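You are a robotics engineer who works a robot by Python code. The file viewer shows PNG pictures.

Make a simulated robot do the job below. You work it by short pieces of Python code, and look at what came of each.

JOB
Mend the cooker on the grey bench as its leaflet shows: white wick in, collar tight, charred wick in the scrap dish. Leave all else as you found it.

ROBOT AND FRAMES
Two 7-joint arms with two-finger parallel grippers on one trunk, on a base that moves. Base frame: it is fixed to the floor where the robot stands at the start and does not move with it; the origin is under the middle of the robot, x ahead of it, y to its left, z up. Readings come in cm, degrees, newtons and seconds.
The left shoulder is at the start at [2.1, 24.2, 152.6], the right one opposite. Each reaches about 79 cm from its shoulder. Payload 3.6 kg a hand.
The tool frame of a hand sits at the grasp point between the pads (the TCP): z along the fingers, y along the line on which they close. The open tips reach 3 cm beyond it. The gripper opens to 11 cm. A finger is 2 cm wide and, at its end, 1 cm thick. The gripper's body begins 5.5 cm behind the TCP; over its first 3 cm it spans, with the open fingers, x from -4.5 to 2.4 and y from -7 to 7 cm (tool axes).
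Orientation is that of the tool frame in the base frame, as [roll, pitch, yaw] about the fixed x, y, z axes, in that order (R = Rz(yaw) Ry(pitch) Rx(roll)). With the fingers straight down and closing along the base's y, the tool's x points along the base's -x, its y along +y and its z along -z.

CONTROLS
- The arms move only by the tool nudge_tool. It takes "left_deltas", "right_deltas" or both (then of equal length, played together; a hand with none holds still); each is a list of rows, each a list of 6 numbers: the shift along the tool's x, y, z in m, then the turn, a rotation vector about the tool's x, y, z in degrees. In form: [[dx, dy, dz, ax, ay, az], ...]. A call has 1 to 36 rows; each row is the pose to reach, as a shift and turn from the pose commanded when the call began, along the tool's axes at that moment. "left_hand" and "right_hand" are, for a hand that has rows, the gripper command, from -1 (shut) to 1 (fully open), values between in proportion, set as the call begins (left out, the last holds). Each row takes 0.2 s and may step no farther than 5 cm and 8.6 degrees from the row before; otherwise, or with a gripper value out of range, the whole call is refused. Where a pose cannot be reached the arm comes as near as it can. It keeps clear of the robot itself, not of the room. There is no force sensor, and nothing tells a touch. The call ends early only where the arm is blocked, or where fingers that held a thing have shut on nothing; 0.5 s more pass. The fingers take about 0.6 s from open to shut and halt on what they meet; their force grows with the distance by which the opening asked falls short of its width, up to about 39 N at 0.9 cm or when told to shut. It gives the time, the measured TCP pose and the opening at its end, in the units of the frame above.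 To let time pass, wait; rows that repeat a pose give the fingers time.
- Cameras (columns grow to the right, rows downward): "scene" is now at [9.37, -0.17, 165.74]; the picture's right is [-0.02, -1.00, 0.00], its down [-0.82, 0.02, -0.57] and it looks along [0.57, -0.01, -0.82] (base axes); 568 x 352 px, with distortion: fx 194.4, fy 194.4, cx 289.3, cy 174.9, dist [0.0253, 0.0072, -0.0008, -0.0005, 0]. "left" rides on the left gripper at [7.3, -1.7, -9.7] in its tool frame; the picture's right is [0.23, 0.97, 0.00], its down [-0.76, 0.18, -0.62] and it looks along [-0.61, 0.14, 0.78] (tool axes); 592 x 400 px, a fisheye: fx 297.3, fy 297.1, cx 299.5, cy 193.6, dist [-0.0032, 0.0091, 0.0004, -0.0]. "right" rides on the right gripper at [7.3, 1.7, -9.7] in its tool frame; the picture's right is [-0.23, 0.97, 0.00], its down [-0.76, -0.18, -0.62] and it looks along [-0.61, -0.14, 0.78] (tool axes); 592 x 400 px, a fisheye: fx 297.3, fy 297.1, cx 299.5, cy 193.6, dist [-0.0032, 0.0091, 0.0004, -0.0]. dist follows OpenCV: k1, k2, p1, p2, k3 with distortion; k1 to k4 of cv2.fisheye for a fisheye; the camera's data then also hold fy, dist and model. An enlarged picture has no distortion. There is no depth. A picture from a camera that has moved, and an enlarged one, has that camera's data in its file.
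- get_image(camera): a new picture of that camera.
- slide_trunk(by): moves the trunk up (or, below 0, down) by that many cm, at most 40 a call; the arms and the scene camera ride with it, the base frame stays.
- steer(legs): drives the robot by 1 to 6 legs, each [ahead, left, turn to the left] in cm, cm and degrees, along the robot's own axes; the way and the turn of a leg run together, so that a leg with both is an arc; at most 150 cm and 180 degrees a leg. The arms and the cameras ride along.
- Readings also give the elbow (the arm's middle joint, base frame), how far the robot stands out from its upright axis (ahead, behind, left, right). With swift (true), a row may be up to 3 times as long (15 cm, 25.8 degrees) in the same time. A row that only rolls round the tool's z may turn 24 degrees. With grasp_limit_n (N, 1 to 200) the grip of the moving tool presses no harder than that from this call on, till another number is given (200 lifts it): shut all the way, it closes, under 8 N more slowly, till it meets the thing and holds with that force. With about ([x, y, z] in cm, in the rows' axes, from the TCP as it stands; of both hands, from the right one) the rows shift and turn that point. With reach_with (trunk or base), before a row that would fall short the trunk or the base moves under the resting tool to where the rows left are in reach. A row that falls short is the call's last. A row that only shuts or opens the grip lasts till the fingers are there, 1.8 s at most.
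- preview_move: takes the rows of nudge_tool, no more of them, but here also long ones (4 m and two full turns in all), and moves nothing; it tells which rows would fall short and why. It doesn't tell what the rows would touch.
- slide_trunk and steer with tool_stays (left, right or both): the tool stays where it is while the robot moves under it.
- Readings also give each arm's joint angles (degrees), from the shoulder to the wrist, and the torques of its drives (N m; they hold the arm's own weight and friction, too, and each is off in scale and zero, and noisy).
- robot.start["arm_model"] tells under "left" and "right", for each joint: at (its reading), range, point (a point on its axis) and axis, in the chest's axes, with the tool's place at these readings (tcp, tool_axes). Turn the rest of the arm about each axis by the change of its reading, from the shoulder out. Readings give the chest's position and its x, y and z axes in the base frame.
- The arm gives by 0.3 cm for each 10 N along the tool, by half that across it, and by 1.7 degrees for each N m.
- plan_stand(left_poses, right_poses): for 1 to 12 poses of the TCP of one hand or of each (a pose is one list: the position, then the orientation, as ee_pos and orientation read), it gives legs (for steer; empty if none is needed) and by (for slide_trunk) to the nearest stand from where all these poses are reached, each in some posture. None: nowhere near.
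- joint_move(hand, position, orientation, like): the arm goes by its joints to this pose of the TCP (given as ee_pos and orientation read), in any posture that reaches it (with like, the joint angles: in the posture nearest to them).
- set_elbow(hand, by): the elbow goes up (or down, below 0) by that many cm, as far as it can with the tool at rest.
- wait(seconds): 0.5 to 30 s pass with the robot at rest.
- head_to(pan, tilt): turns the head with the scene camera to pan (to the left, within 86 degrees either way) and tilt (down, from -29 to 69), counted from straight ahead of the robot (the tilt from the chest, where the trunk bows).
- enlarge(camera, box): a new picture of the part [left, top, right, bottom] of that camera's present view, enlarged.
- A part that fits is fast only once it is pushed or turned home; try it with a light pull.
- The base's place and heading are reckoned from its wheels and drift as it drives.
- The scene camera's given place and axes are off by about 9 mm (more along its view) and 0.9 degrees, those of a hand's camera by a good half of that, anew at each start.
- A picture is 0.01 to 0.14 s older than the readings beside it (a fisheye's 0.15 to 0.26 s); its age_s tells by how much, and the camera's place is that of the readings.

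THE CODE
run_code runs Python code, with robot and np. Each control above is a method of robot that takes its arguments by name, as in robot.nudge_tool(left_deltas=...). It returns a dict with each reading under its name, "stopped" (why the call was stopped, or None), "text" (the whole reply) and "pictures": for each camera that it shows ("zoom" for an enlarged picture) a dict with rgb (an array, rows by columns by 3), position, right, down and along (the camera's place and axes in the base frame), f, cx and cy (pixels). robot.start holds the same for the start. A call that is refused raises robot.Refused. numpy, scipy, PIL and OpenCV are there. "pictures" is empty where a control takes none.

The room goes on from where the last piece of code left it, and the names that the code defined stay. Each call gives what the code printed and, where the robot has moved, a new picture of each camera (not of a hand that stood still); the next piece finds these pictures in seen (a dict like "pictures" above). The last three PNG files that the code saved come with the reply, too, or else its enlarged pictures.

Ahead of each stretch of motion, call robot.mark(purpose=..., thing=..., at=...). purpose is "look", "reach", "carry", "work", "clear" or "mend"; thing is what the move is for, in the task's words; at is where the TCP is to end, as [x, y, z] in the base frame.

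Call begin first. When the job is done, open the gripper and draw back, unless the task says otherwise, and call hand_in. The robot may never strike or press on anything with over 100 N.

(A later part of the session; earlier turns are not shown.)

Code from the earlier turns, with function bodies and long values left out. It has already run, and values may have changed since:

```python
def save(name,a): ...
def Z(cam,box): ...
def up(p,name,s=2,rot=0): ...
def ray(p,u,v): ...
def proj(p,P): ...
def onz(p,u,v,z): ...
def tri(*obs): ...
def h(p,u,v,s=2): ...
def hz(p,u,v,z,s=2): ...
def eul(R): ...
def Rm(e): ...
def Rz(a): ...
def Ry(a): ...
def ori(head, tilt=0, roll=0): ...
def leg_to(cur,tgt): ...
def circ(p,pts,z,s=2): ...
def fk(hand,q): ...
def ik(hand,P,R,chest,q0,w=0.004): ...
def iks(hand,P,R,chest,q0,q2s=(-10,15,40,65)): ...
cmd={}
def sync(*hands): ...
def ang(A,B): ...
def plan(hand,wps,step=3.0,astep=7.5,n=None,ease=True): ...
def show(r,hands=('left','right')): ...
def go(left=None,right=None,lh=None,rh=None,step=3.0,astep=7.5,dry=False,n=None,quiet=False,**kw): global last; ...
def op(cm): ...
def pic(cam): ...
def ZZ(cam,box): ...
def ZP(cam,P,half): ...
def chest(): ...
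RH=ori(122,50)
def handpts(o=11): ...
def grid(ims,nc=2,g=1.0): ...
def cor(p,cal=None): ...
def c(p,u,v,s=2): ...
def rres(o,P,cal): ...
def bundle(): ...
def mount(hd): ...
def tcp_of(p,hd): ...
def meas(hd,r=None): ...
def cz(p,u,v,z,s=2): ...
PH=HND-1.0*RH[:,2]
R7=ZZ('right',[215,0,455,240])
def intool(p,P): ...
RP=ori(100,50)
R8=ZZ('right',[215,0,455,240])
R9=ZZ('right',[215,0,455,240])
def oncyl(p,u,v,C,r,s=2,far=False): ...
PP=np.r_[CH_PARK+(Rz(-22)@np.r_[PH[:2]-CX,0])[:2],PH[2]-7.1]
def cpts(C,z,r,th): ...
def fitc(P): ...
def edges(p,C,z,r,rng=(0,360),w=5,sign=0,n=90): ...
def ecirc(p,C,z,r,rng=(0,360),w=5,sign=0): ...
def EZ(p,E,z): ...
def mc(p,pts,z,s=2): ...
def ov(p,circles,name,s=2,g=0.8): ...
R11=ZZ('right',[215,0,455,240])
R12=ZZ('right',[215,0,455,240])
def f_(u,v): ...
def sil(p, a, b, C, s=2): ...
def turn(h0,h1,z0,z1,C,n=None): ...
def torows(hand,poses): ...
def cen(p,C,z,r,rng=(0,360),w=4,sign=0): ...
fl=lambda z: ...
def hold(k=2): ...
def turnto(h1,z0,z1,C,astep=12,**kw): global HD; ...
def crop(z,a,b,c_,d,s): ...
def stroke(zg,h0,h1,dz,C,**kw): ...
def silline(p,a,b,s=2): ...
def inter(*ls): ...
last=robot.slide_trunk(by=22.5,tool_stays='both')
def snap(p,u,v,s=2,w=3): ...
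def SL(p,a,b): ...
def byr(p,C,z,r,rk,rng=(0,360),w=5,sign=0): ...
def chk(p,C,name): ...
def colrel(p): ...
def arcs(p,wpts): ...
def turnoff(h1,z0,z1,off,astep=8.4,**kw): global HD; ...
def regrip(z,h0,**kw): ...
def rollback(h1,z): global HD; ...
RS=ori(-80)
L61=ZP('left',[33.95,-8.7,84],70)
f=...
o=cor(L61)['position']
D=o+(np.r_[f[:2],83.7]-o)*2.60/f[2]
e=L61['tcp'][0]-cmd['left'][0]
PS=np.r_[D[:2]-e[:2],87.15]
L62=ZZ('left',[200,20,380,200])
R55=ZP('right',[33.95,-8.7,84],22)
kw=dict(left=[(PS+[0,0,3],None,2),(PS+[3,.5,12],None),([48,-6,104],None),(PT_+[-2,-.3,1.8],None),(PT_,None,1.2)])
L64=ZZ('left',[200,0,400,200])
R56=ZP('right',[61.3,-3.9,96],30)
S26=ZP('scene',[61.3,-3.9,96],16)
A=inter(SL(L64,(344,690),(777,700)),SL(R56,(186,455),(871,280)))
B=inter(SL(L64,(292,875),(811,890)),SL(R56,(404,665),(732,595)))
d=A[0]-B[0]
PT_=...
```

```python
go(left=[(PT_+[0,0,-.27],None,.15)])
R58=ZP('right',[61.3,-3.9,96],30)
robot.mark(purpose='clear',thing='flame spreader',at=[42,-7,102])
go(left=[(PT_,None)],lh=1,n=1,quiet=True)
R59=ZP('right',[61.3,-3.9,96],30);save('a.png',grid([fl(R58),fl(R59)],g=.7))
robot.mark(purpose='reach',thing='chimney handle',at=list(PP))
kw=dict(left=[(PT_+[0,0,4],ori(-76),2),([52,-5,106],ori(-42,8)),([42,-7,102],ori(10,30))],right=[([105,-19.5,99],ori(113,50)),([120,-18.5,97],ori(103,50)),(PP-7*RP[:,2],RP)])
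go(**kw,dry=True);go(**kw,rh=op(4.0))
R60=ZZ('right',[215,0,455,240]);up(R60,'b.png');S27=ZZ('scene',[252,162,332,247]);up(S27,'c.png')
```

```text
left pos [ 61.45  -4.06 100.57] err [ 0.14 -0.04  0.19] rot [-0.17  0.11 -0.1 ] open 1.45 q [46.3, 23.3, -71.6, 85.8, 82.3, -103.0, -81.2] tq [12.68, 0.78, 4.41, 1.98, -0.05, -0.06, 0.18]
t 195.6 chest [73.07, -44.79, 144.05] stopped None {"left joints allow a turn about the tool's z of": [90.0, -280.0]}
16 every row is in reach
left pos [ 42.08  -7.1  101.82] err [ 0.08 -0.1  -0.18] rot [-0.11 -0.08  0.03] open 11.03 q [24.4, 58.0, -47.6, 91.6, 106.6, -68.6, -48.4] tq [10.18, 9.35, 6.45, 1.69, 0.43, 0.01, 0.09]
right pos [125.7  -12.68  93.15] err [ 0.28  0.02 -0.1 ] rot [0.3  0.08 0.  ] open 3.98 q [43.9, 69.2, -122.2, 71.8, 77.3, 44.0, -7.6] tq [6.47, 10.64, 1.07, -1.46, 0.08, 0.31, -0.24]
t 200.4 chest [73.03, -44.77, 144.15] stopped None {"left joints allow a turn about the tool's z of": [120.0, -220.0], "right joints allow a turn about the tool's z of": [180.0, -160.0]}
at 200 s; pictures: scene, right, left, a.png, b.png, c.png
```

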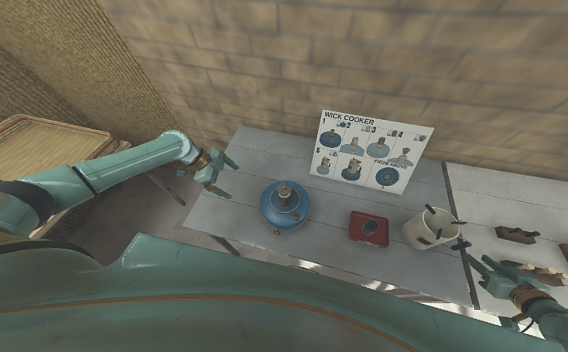

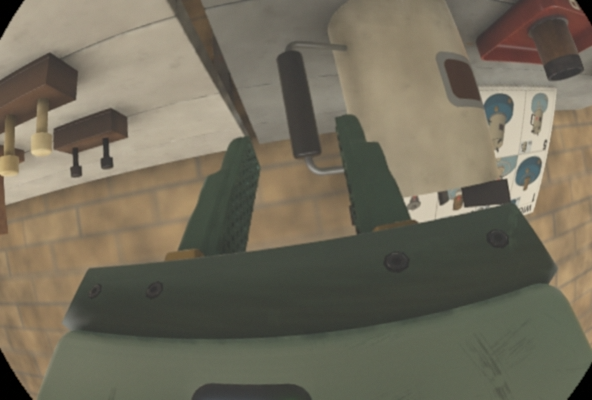

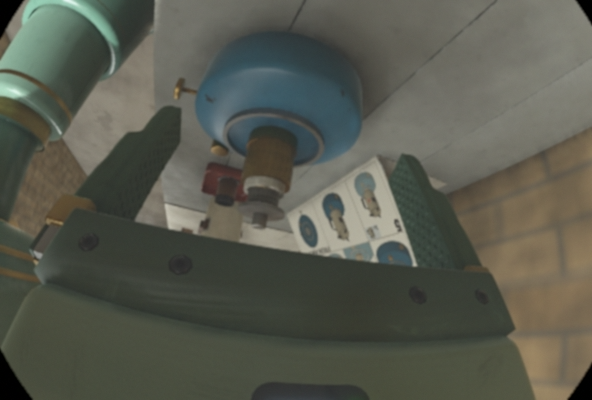

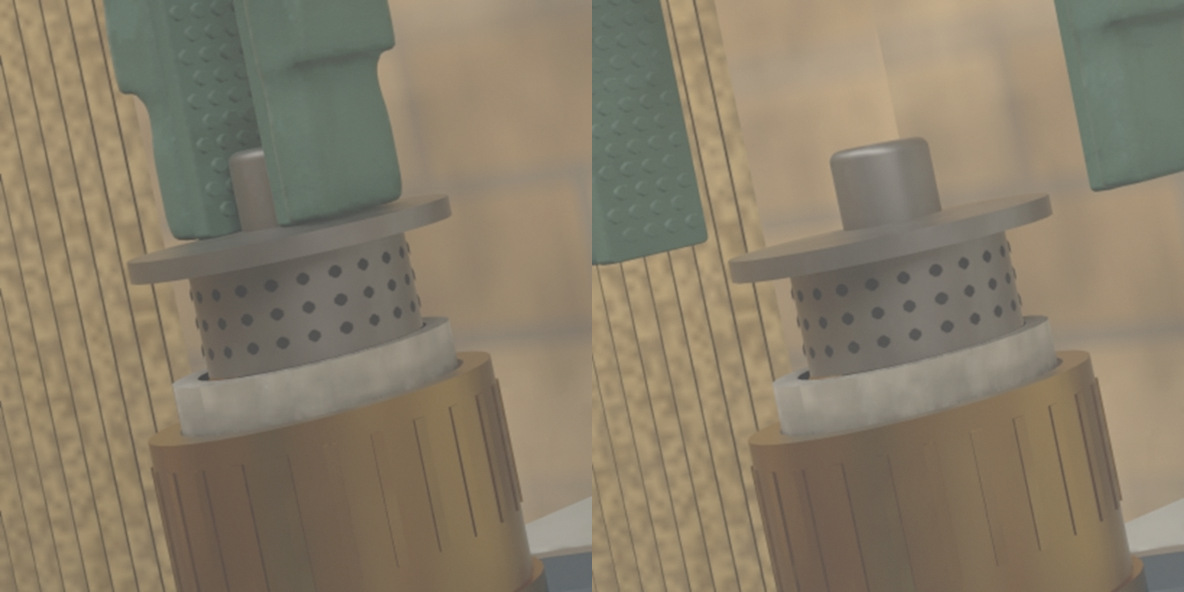

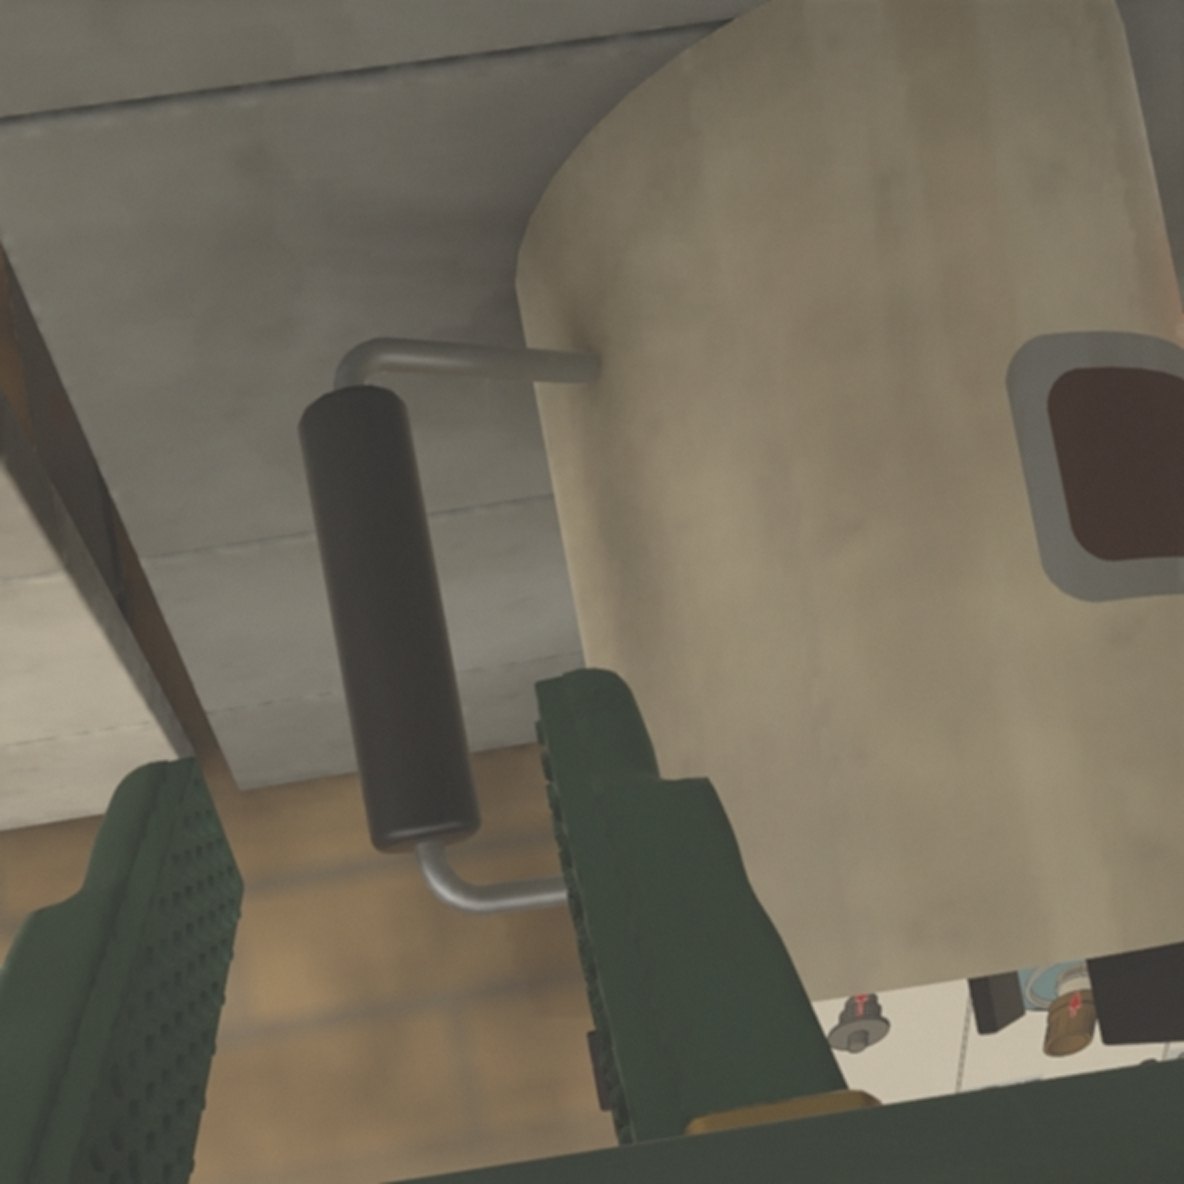

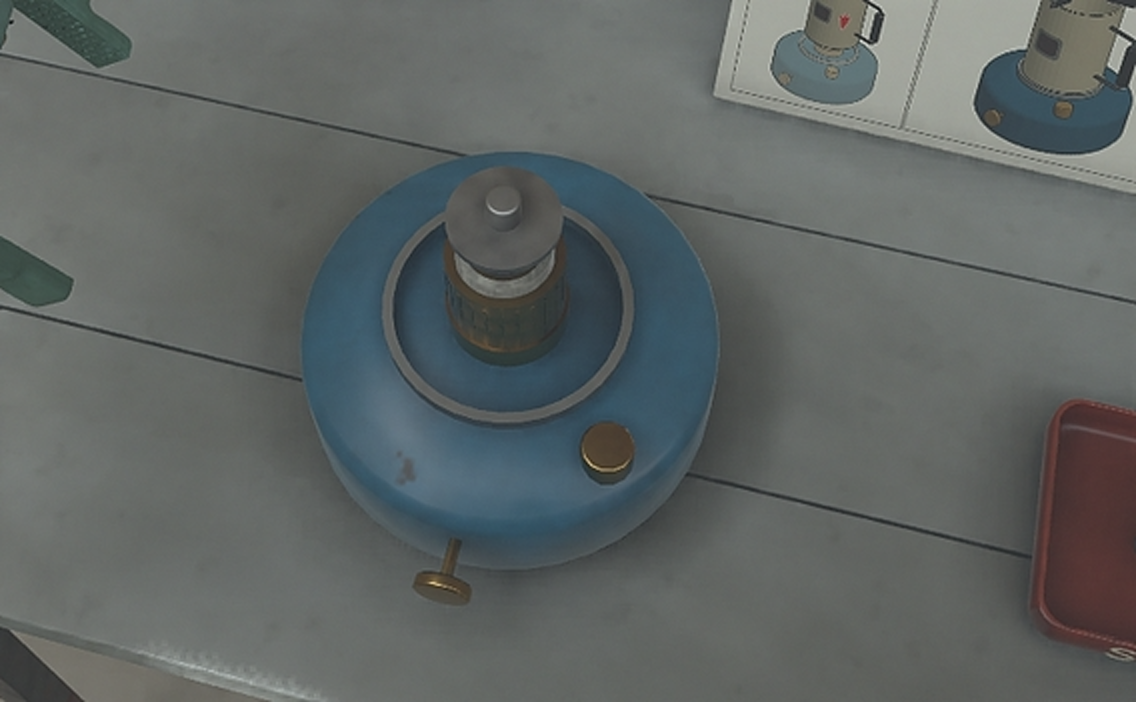

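```python
print(cmd['right'])
print(meas('right'))
print(PP, PH)
```

```text
(array([125.42, -12.71,  93.25]), array([[ 0.11, -0.98, -0.13],
       [-0.63, -0.17,  0.75],
       [-0.77, -0.  , -0.64]]))
(array([125.7 , -12.68,  93.15]), array([[ 0.11, -0.98, -0.13],
       [-0.63, -0.17,  0.76],
       [-0.77,  0.  , -0.64]]))
[124.49  -7.43  88.75] [71.86 -4.55 96.74]
at 200 s; pictures: none, as the robot has not moved
```

```python
Rn=ZZ('right',[215,0,455,240])
print(Rn['rgb'].shape,R12['rgb'].shape)
save('a.png',grid([fl(R12),fl(Rn)],2,0.8))
up(pic('scene'),'b.png',2)
up(pic('right'),'c.png',2,rot=2)
print(R12['tcp'][0],R11['tcp'][0],R9['tcp'][0],R7['tcp'][0],R8['tcp'][0])
PG=PP+np.array([-0.2,-0.1,0.25])
go(right=[(PG,RP)],dry=True)
```

```text
(592, 592, 3) (592, 592, 3)
[124.55  -7.52  88.94] [124.57  -7.59  88.9 ] [ 71.88  -4.51 110.52] [71.85 -4.36 96.63] [71.85 -4.62 96.65]
4 every row is in reach
at 200 s; pictures: scene, a.png, b.png, c.png
```

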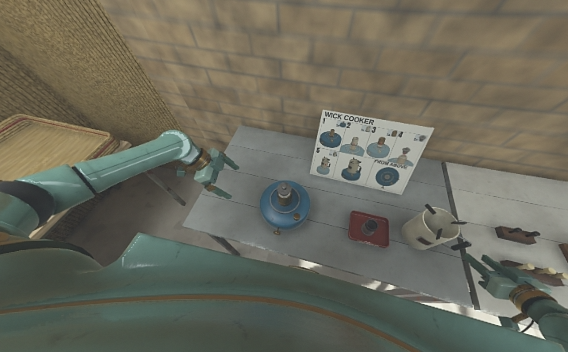

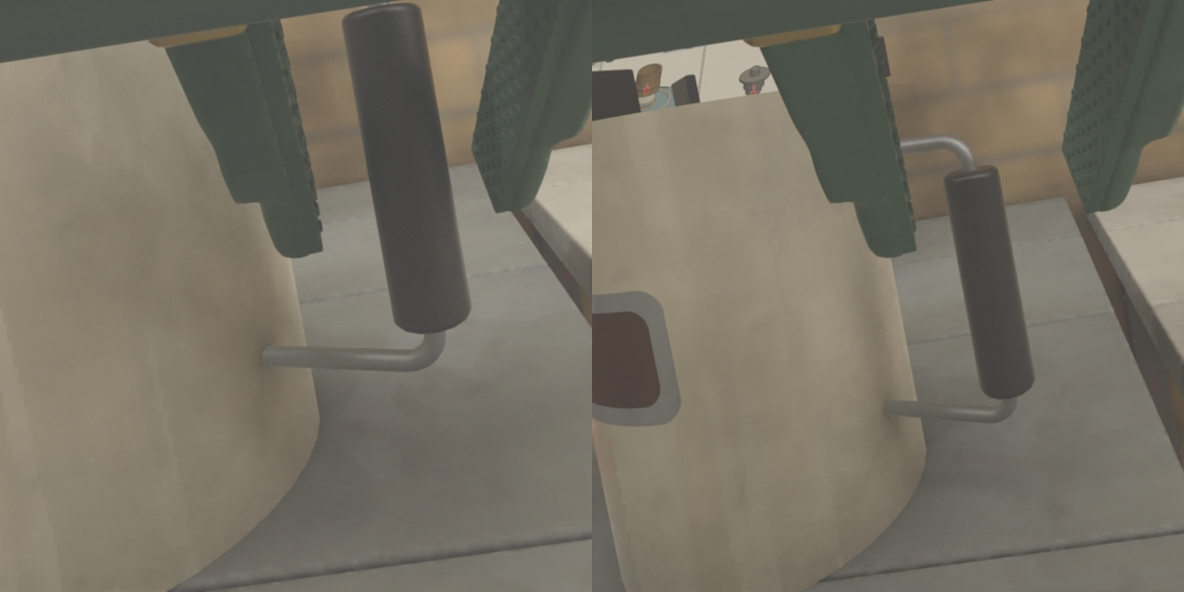

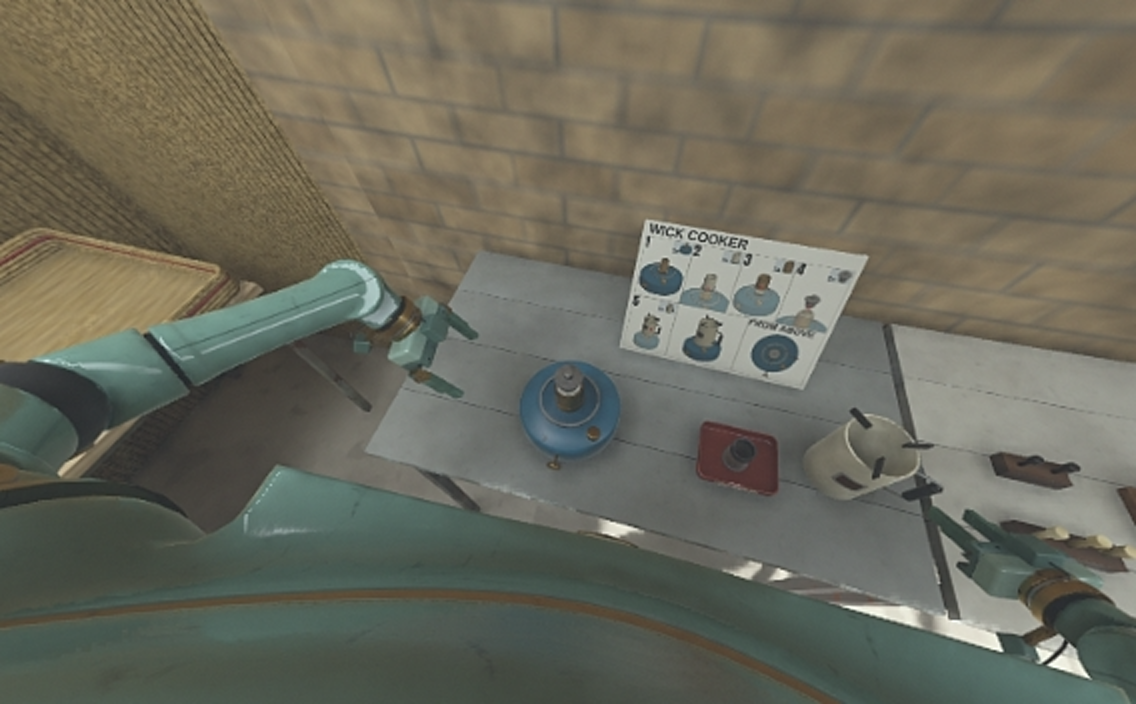

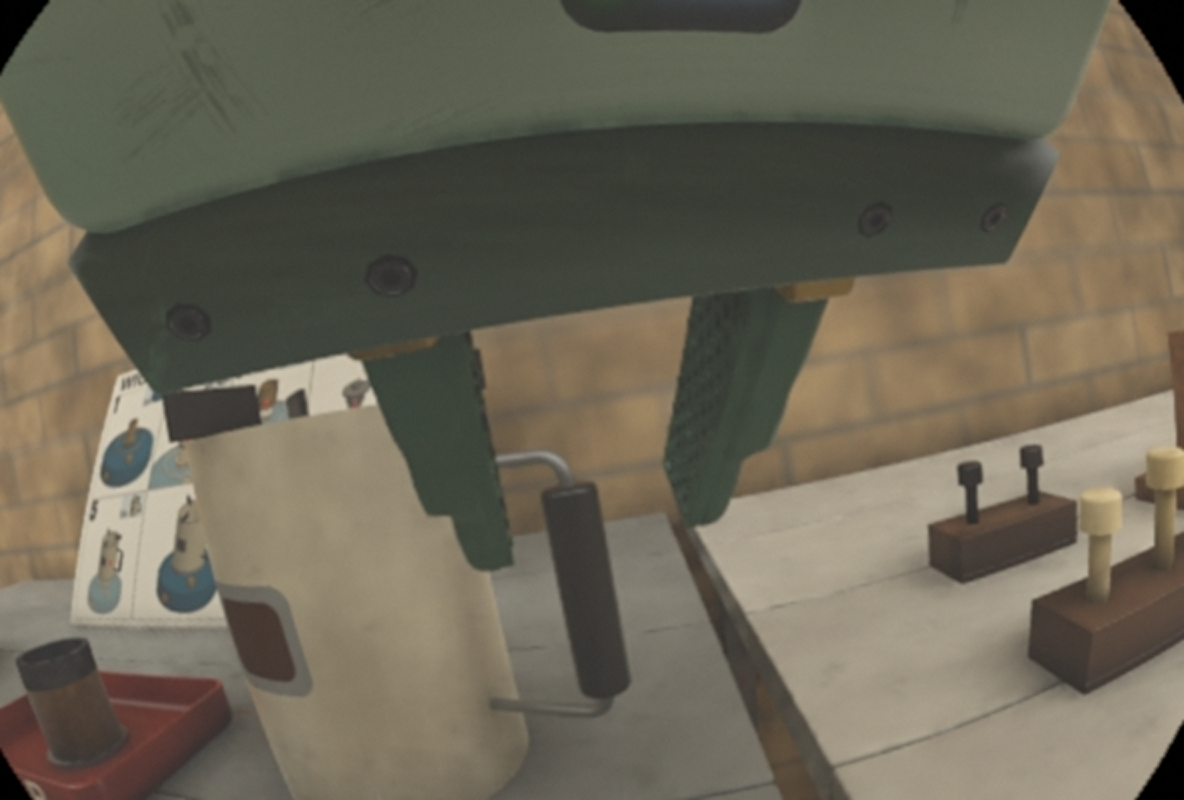

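```python
zl=ZZ('scene',[305,105,440,200])
up(zl,'b.png',2)
robot.mark(purpose='reach',thing='chimney handle',at=[float(x) for x in PG])
go(right=[(PG,RP)],step=2.0)
Rn=ZZ('right',[215,0,455,240])
save('a.png',grid([fl(R12),fl(Rn)],2,0.8))
print(meas('right')[0])
```

```text
right pos [124.47  -7.69  88.69] err [ 0.18 -0.16 -0.31] rot [0.32 0.07 0.09] open 3.98 q [41.1, 55.4, -121.8, 53.0, 75.5, 43.2, 3.3] tq [7.85, 10.89, 0.84, -1.85, 0.24, 0.28, -0.31]
t 201.7 chest [73.03, -44.75, 144.15] stopped None {"right joints allow a turn about the tool's z of": [170.0, -180.0]}
[124.47  -7.69  88.69]
at 202 s; pictures: scene, right, b.png, a.png
```

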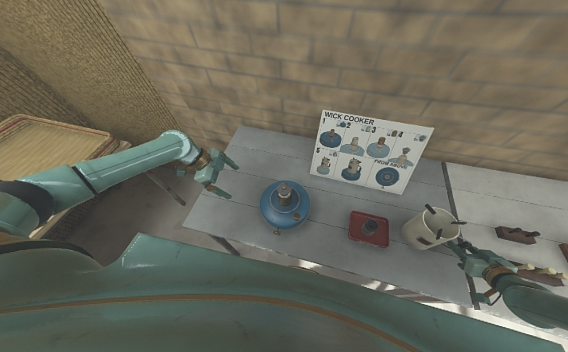

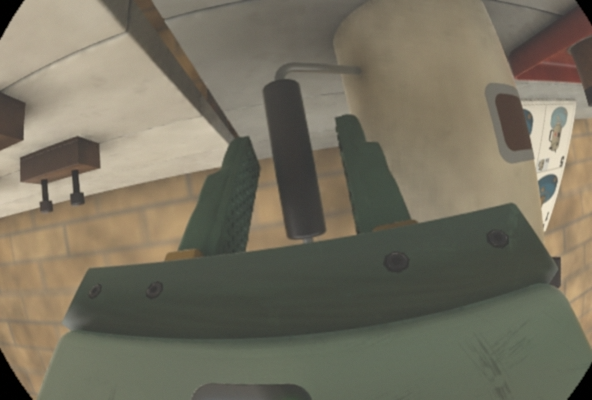

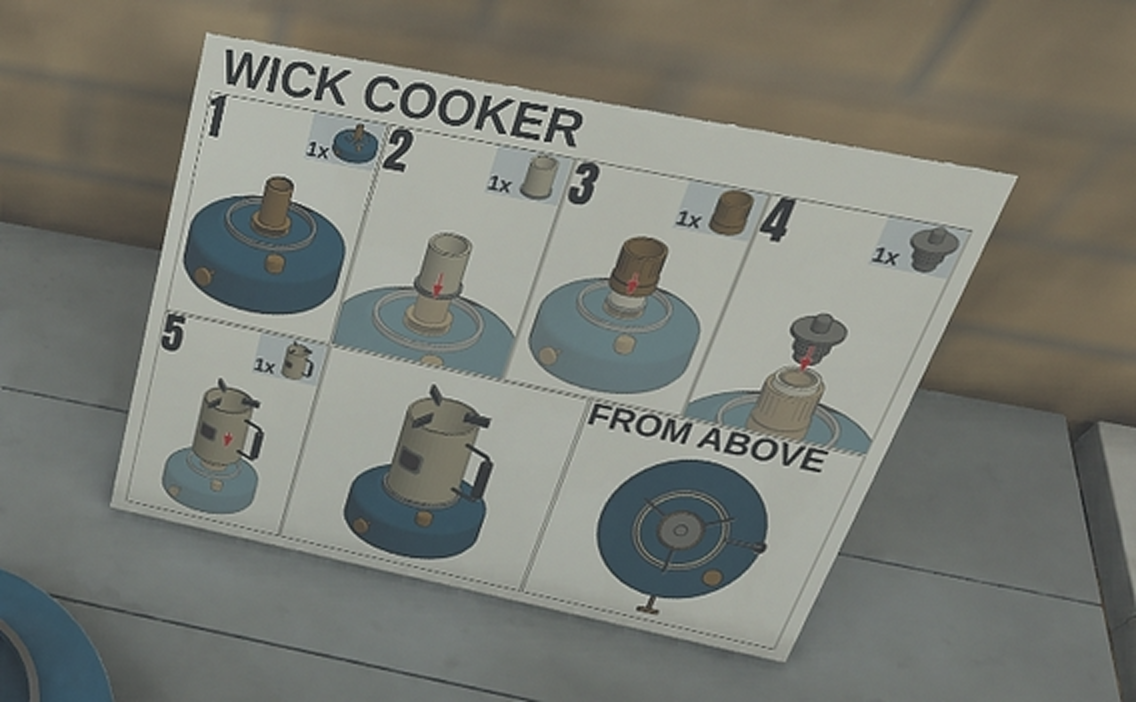

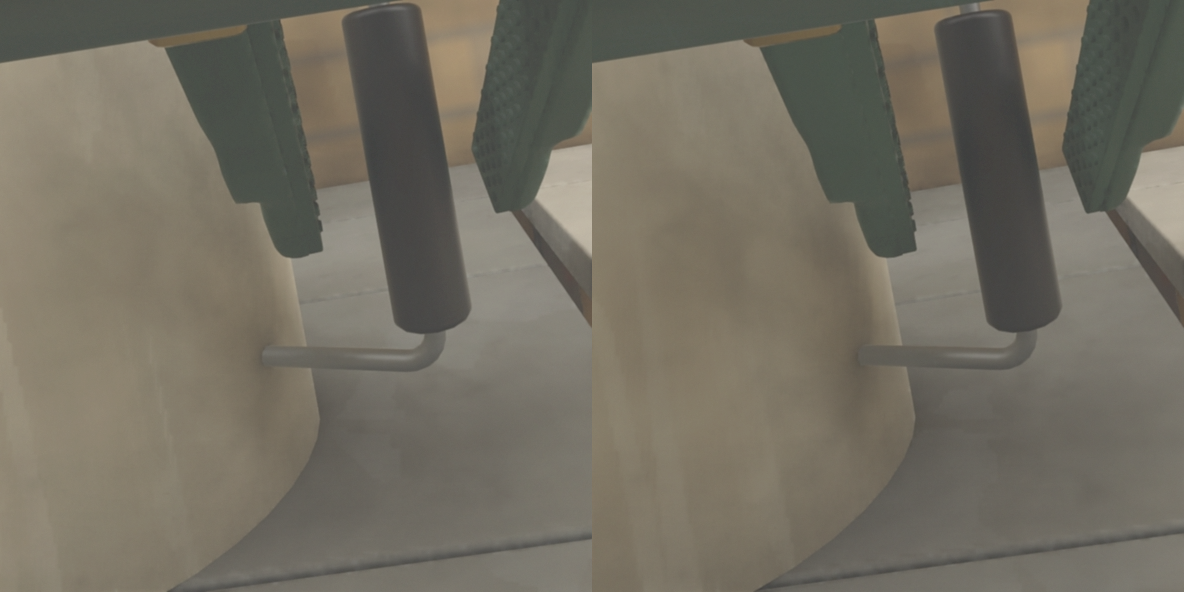

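```python
go(right=[(PG,RP)],rh=-1,grasp_limit_n=200)
Rn=ZZ('right',[215,0,455,240])
save('a.png',grid([fl(R11),fl(Rn)],2,0.8))
A=np.array
path=[(PP+A([-1,0,7]),RP),(PP+A([-10,0,14]),ori(103,50)),(PH+A([14,-1,14]),ori(117,50)),(PH+A([0,0,14]),RH)]
go(right=path,dry=True)
go(right=path+[(PH+A([0,0,1]),RH)],dry=True,step=4)
```

```text
right pos [124.47  -7.67  88.95] err [ 0.18 -0.14 -0.05] rot [ 0.25  0.08 -0.66] open 1.73 q [41.1, 55.7, -121.4, 53.7, 76.6, 42.7, 2.5] tq [7.66, 10.09, 0.22, -2.31, -0.04, 0.45, -0.23]
t 202.5 chest [73.04, -44.74, 144.15] stopped None {"right joints allow a turn about the tool's z of": [170.0, -180.0]}
22 every row is in reach
20 every row is in reach
at 203 s; pictures: scene, right, a.png
```

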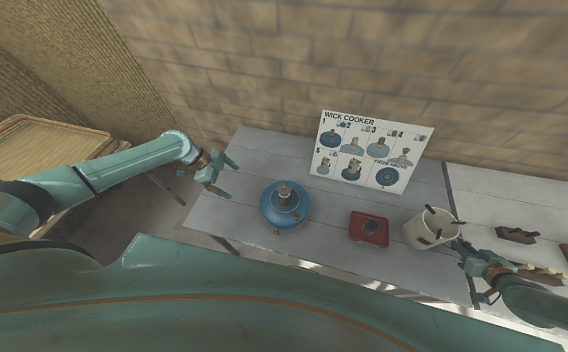

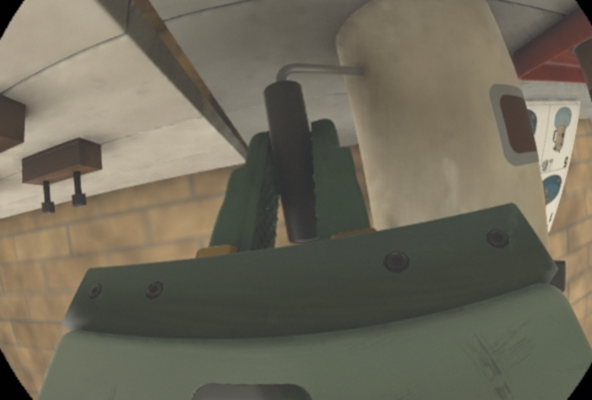

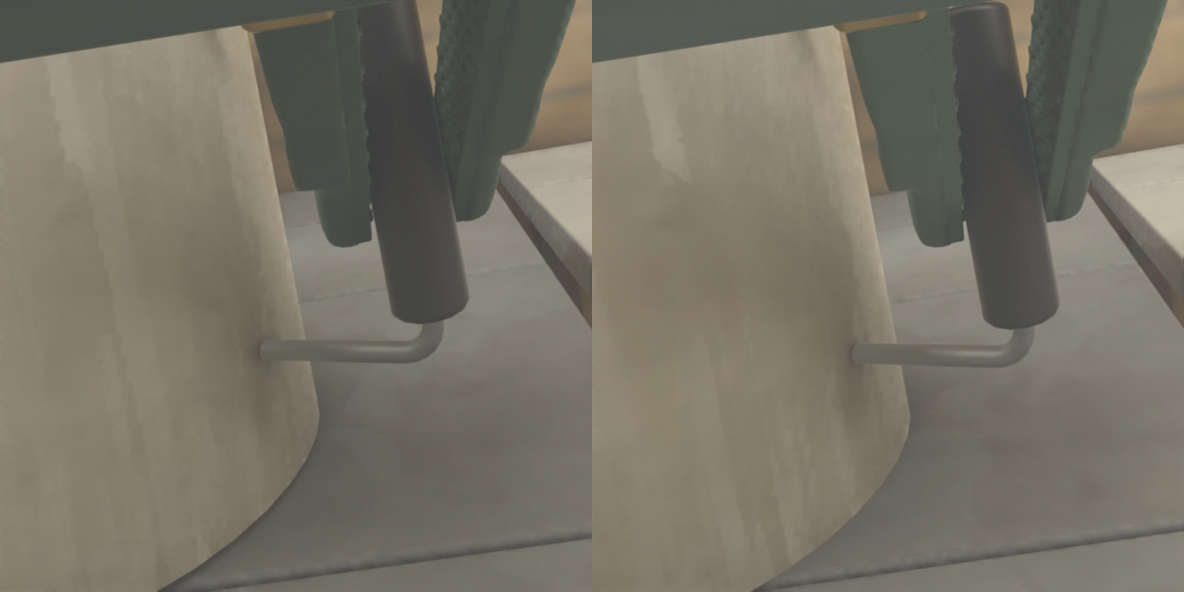

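```python
robot.mark(purpose='carry',thing='chimney',at=[float(x) for x in PH])
path=[(PP+A([-1,0,7]),RP,2.0),(PP+A([-10,0,14]),ori(103,50)),(PH+A([14,-1,14]),ori(117,50)),(PH+A([3,0,14]),RH),(PH+A([0,0,12.5]),RH,2.0)]
go(right=path)
Rn=ZZ('right',[215,0,455,240])
save('a.png',grid([fl(R9),fl(Rn)],2,0.8))
up(ZP('scene',[61.3,-4,98],50),'b.png',2)
up(pic('left'),'c.png',2)
```

```text
right pos [ 72.03  -4.52 109.23] err [ 0.18  0.03 -0.02] rot [-0.03  0.39 -0.27] open 1.78 q [3.4, 2.9, -36.5, 112.7, 19.1, -74.3, 28.1] tq [8.0, -3.98, -0.93, 7.9, 0.23, 1.03, -0.15]
t 208.9 chest [73.17, -44.62, 144.01] stopped None {"right joints allow a turn about the tool's z of": [10.0, -320.0]}
at 209 s; pictures: scene, right, a.png, b.png, c.png
```

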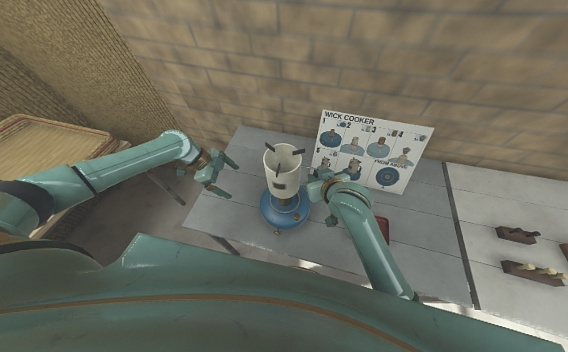

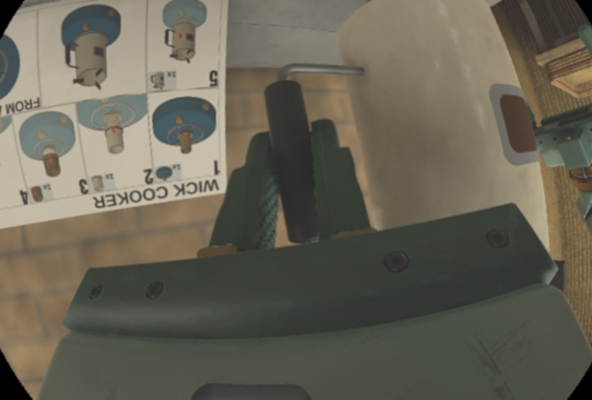

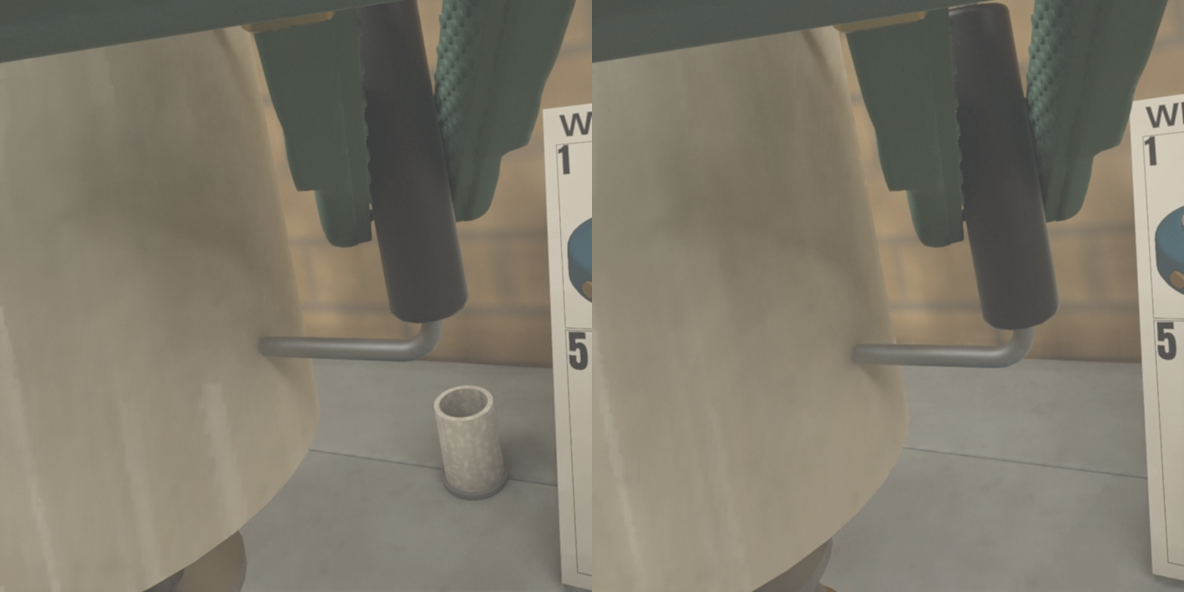

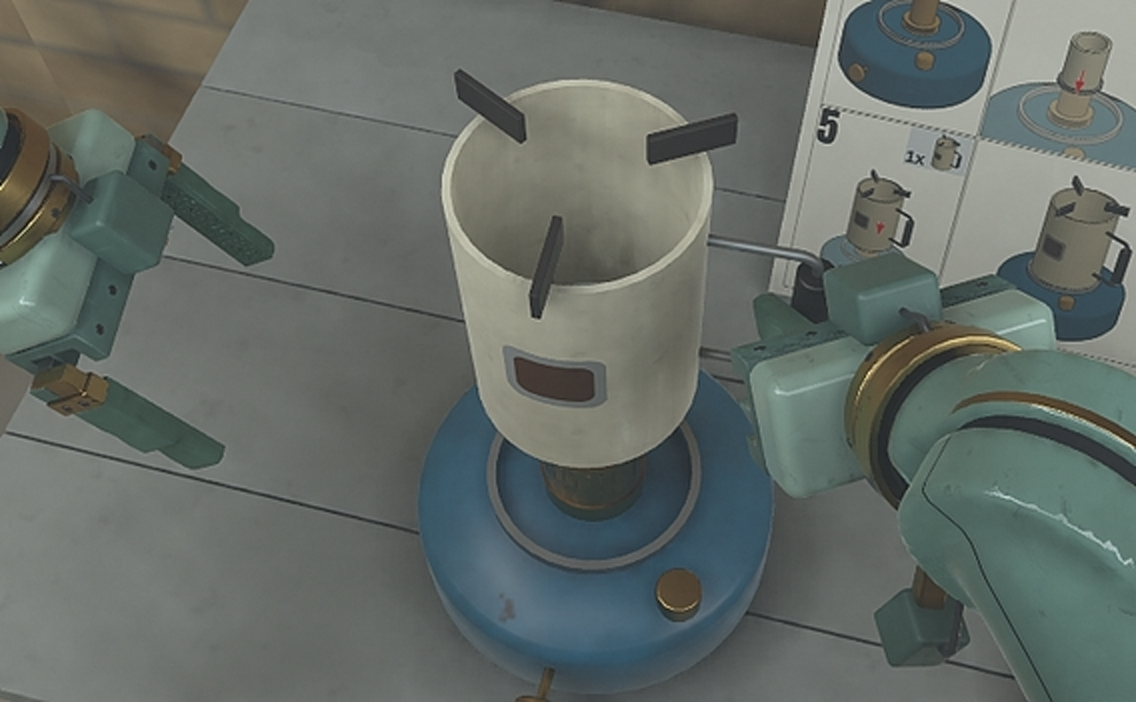

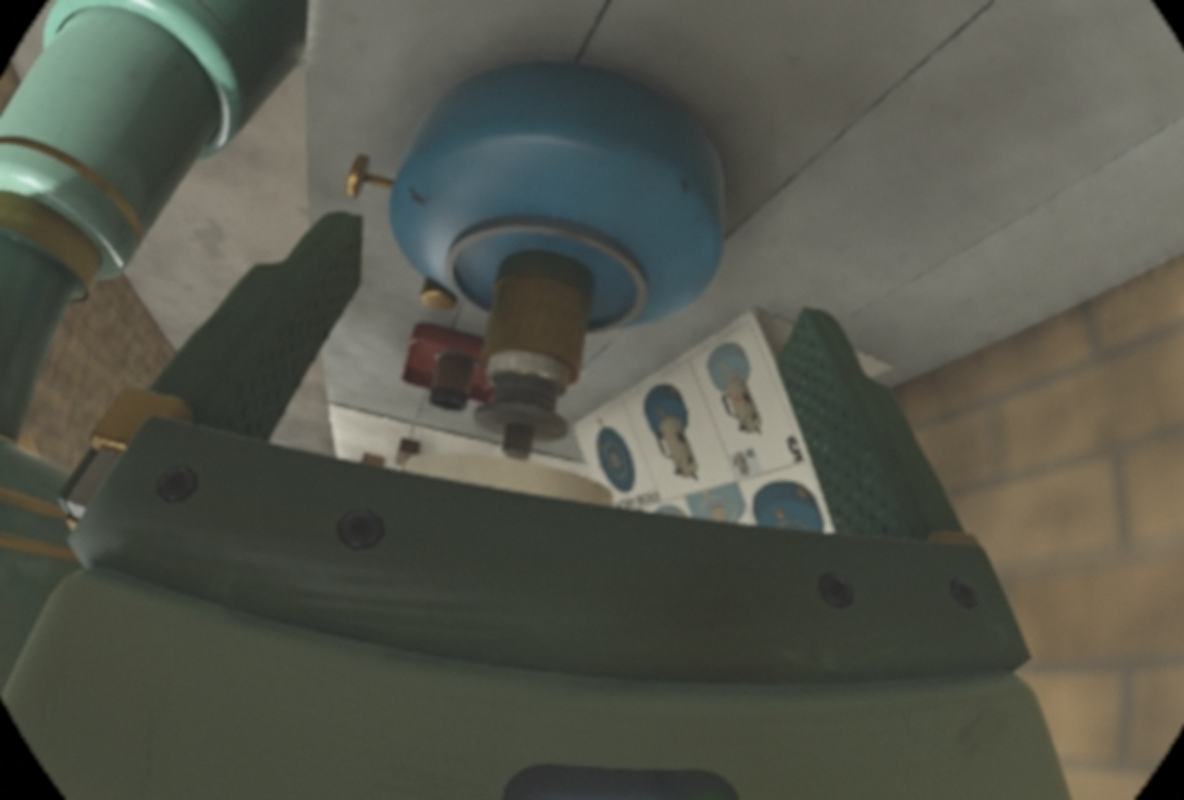

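```python
print(last['text'][:1800])
print([ (j['range']) for j in robot.start['arm_model']['right']['joints']] if 'joints' in robot.start['arm_model']['right'] else robot.start['arm_model']['right'])
go(right=[(PH+A([0,0,1.7]),RH)],dry=True)
go(right=[(PH+A([0,0,0]),RH),(PH-8*RH[:,2],RH)],dry=True)
L0=ZP('left',[61.3,-3.97,88.8],65)
S0=ZP('scene',[61.3,-3.97,88.8],30)
save('a.png',fl(L0)); save('b.png',S0['rgb'])
```

```text
clock: 208.9
left_ee_pos: [41.91, -6.86, 101.88]
left_orientation: [-179.8, 29.9, -170.0]
left_opening: 11.03
left_joint angles: [24.6, 58.0, -47.6, 91.7, 106.6, -68.8, -48.2]
left_joint torques: [9.82, 9.18, 6.46, 1.66, 0.48, 0.04, 0.16]
left_elbow: [23.39, -34.03, 127.84]
right_ee_pos: [72.12, -4.66, 109.2]
right_orientation: [179.6, 50.2, -58.6]
right_opening: 1.78
right_joint angles: [3.4, 2.9, -36.5, 112.7, 19.1, -74.3, 28.1]
right_joint torques: [8.0, -3.98, -0.93, 7.9, 0.23, 1.03, -0.15]
right_elbow: [96.63, -38.7, 112.51]
right joints allow a turn about the tool's z of: [10.0, -320.0]
trunk travel left (down, up): [-55.4, 20.9]
robot x, y, heading: [73.13, -45.19, 90.7]
stands out: [45.9, 31.7, 56.9, 31.0]
chest position: [73.17, -44.62, 144.01]
chest axes: [[-0.013, 0.9998, -0.0145], [-0.9999, -0.013, -0.0002], [-0.0004, 0.0145, 0.9999]]
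head pan, tilt: [12.0, 58.1]
{'at': [30.22, -11.3, 14.62, 84.0, 105.61, 143.16, 109.72], 'range': [[-66.0, 170.0], [-23.0, 147.0], [-147.0, 147.0], [2.0, 144.0], [-164.0, 164.0], [-164.0, 164.0], [-172.0, 172.0]], 'point': [[1.95, -17.36, 0.03], [1.95, -24.17, 0.03], [6.57, -22.33, -7.9], [19.86, -18.77, -25.11], [29.4, -20.21, -24.44], [47.18, -24.63, -17.52], [47.2, -24.63, -23.02]], 'axis': [[0.0, -1.0, 0.0], [-0.8639, 0.0, -0.5036], [0.4938, 0.196, -0.8472], [-0.1226, -0.9488, -0.291], [0.9078, -0.2257, 0.3536], [0.8172, 0.2924, -0.4967], [0.0041, 0.0003, -1.0]], 'slides': [False, False, False, False, False, False, False], 'tcp': [47.26, -24.63, -36.52], 'tool_axes': [[-1.0, 0.0, -0.0041], [0.0, 1.0, 0.0003], [0.0041, 0.0003, -1.0]]}
5 every row is in reach
8 every row is in reach
at 209 s; pictures: scene, a.png, b.png
```

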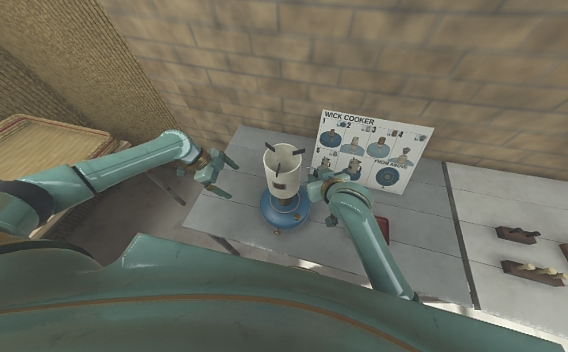

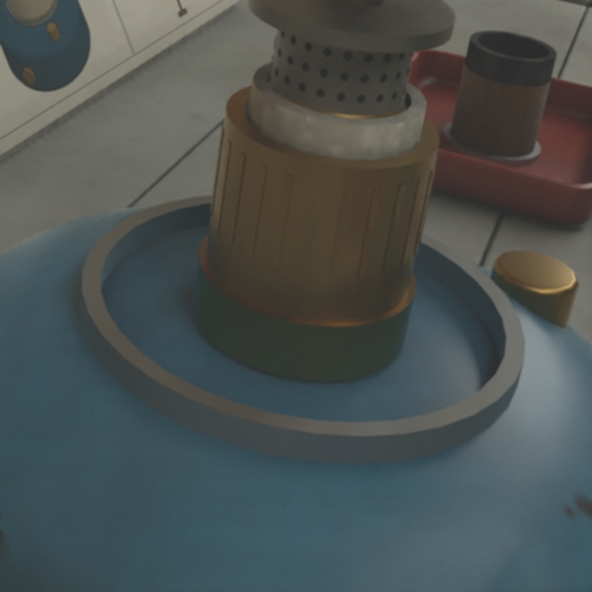

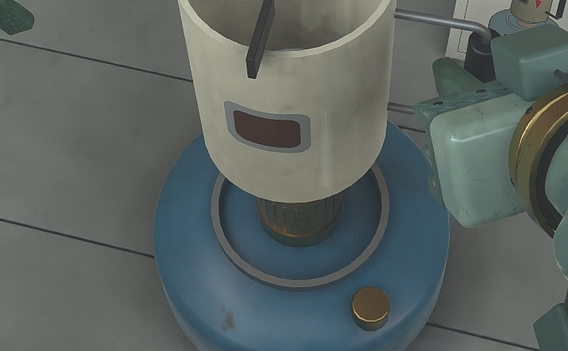

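```python
go(right=[(PH+A([-0.15,0,4]),RH,2.2),(PH+A([-0.15,0,1.6]),RH,1.2)])
L1=ZZ('left',L0['box']) if 'box' in L0 else ZP('left',[61.3,-3.97,88.8],65)
S1=ZP('scene',[61.3,-3.97,88.8],30)
Rn=ZP('right',[61.3,-3.97,88.8],90)
save('a.png',grid([fl(L0),fl(L1)],2,0.7)); up(S1,'b.png',2); up(Rn,'c.png',2,rot=2)
print(meas('right')[0])
```

```text
right pos [71.71 -4.5  98.27] err [ 0.01  0.05 -0.07] rot [-0.03 -0.04 -0.45] open 1.78 q [2.6, 4.6, -39.1, 92.6, 7.9, -48.7, 25.2] tq [8.62, -3.7, -0.75, 8.22, 0.08, 1.01, -0.19]
t 210.7 chest [73.16, -44.63, 144.01] stopped None {"right joints allow a turn about the tool's z of": [20.0, -320.0]}
[71.71 -4.5  98.27]
at 211 s; pictures: scene, right, a.png, b.png, c.png
```

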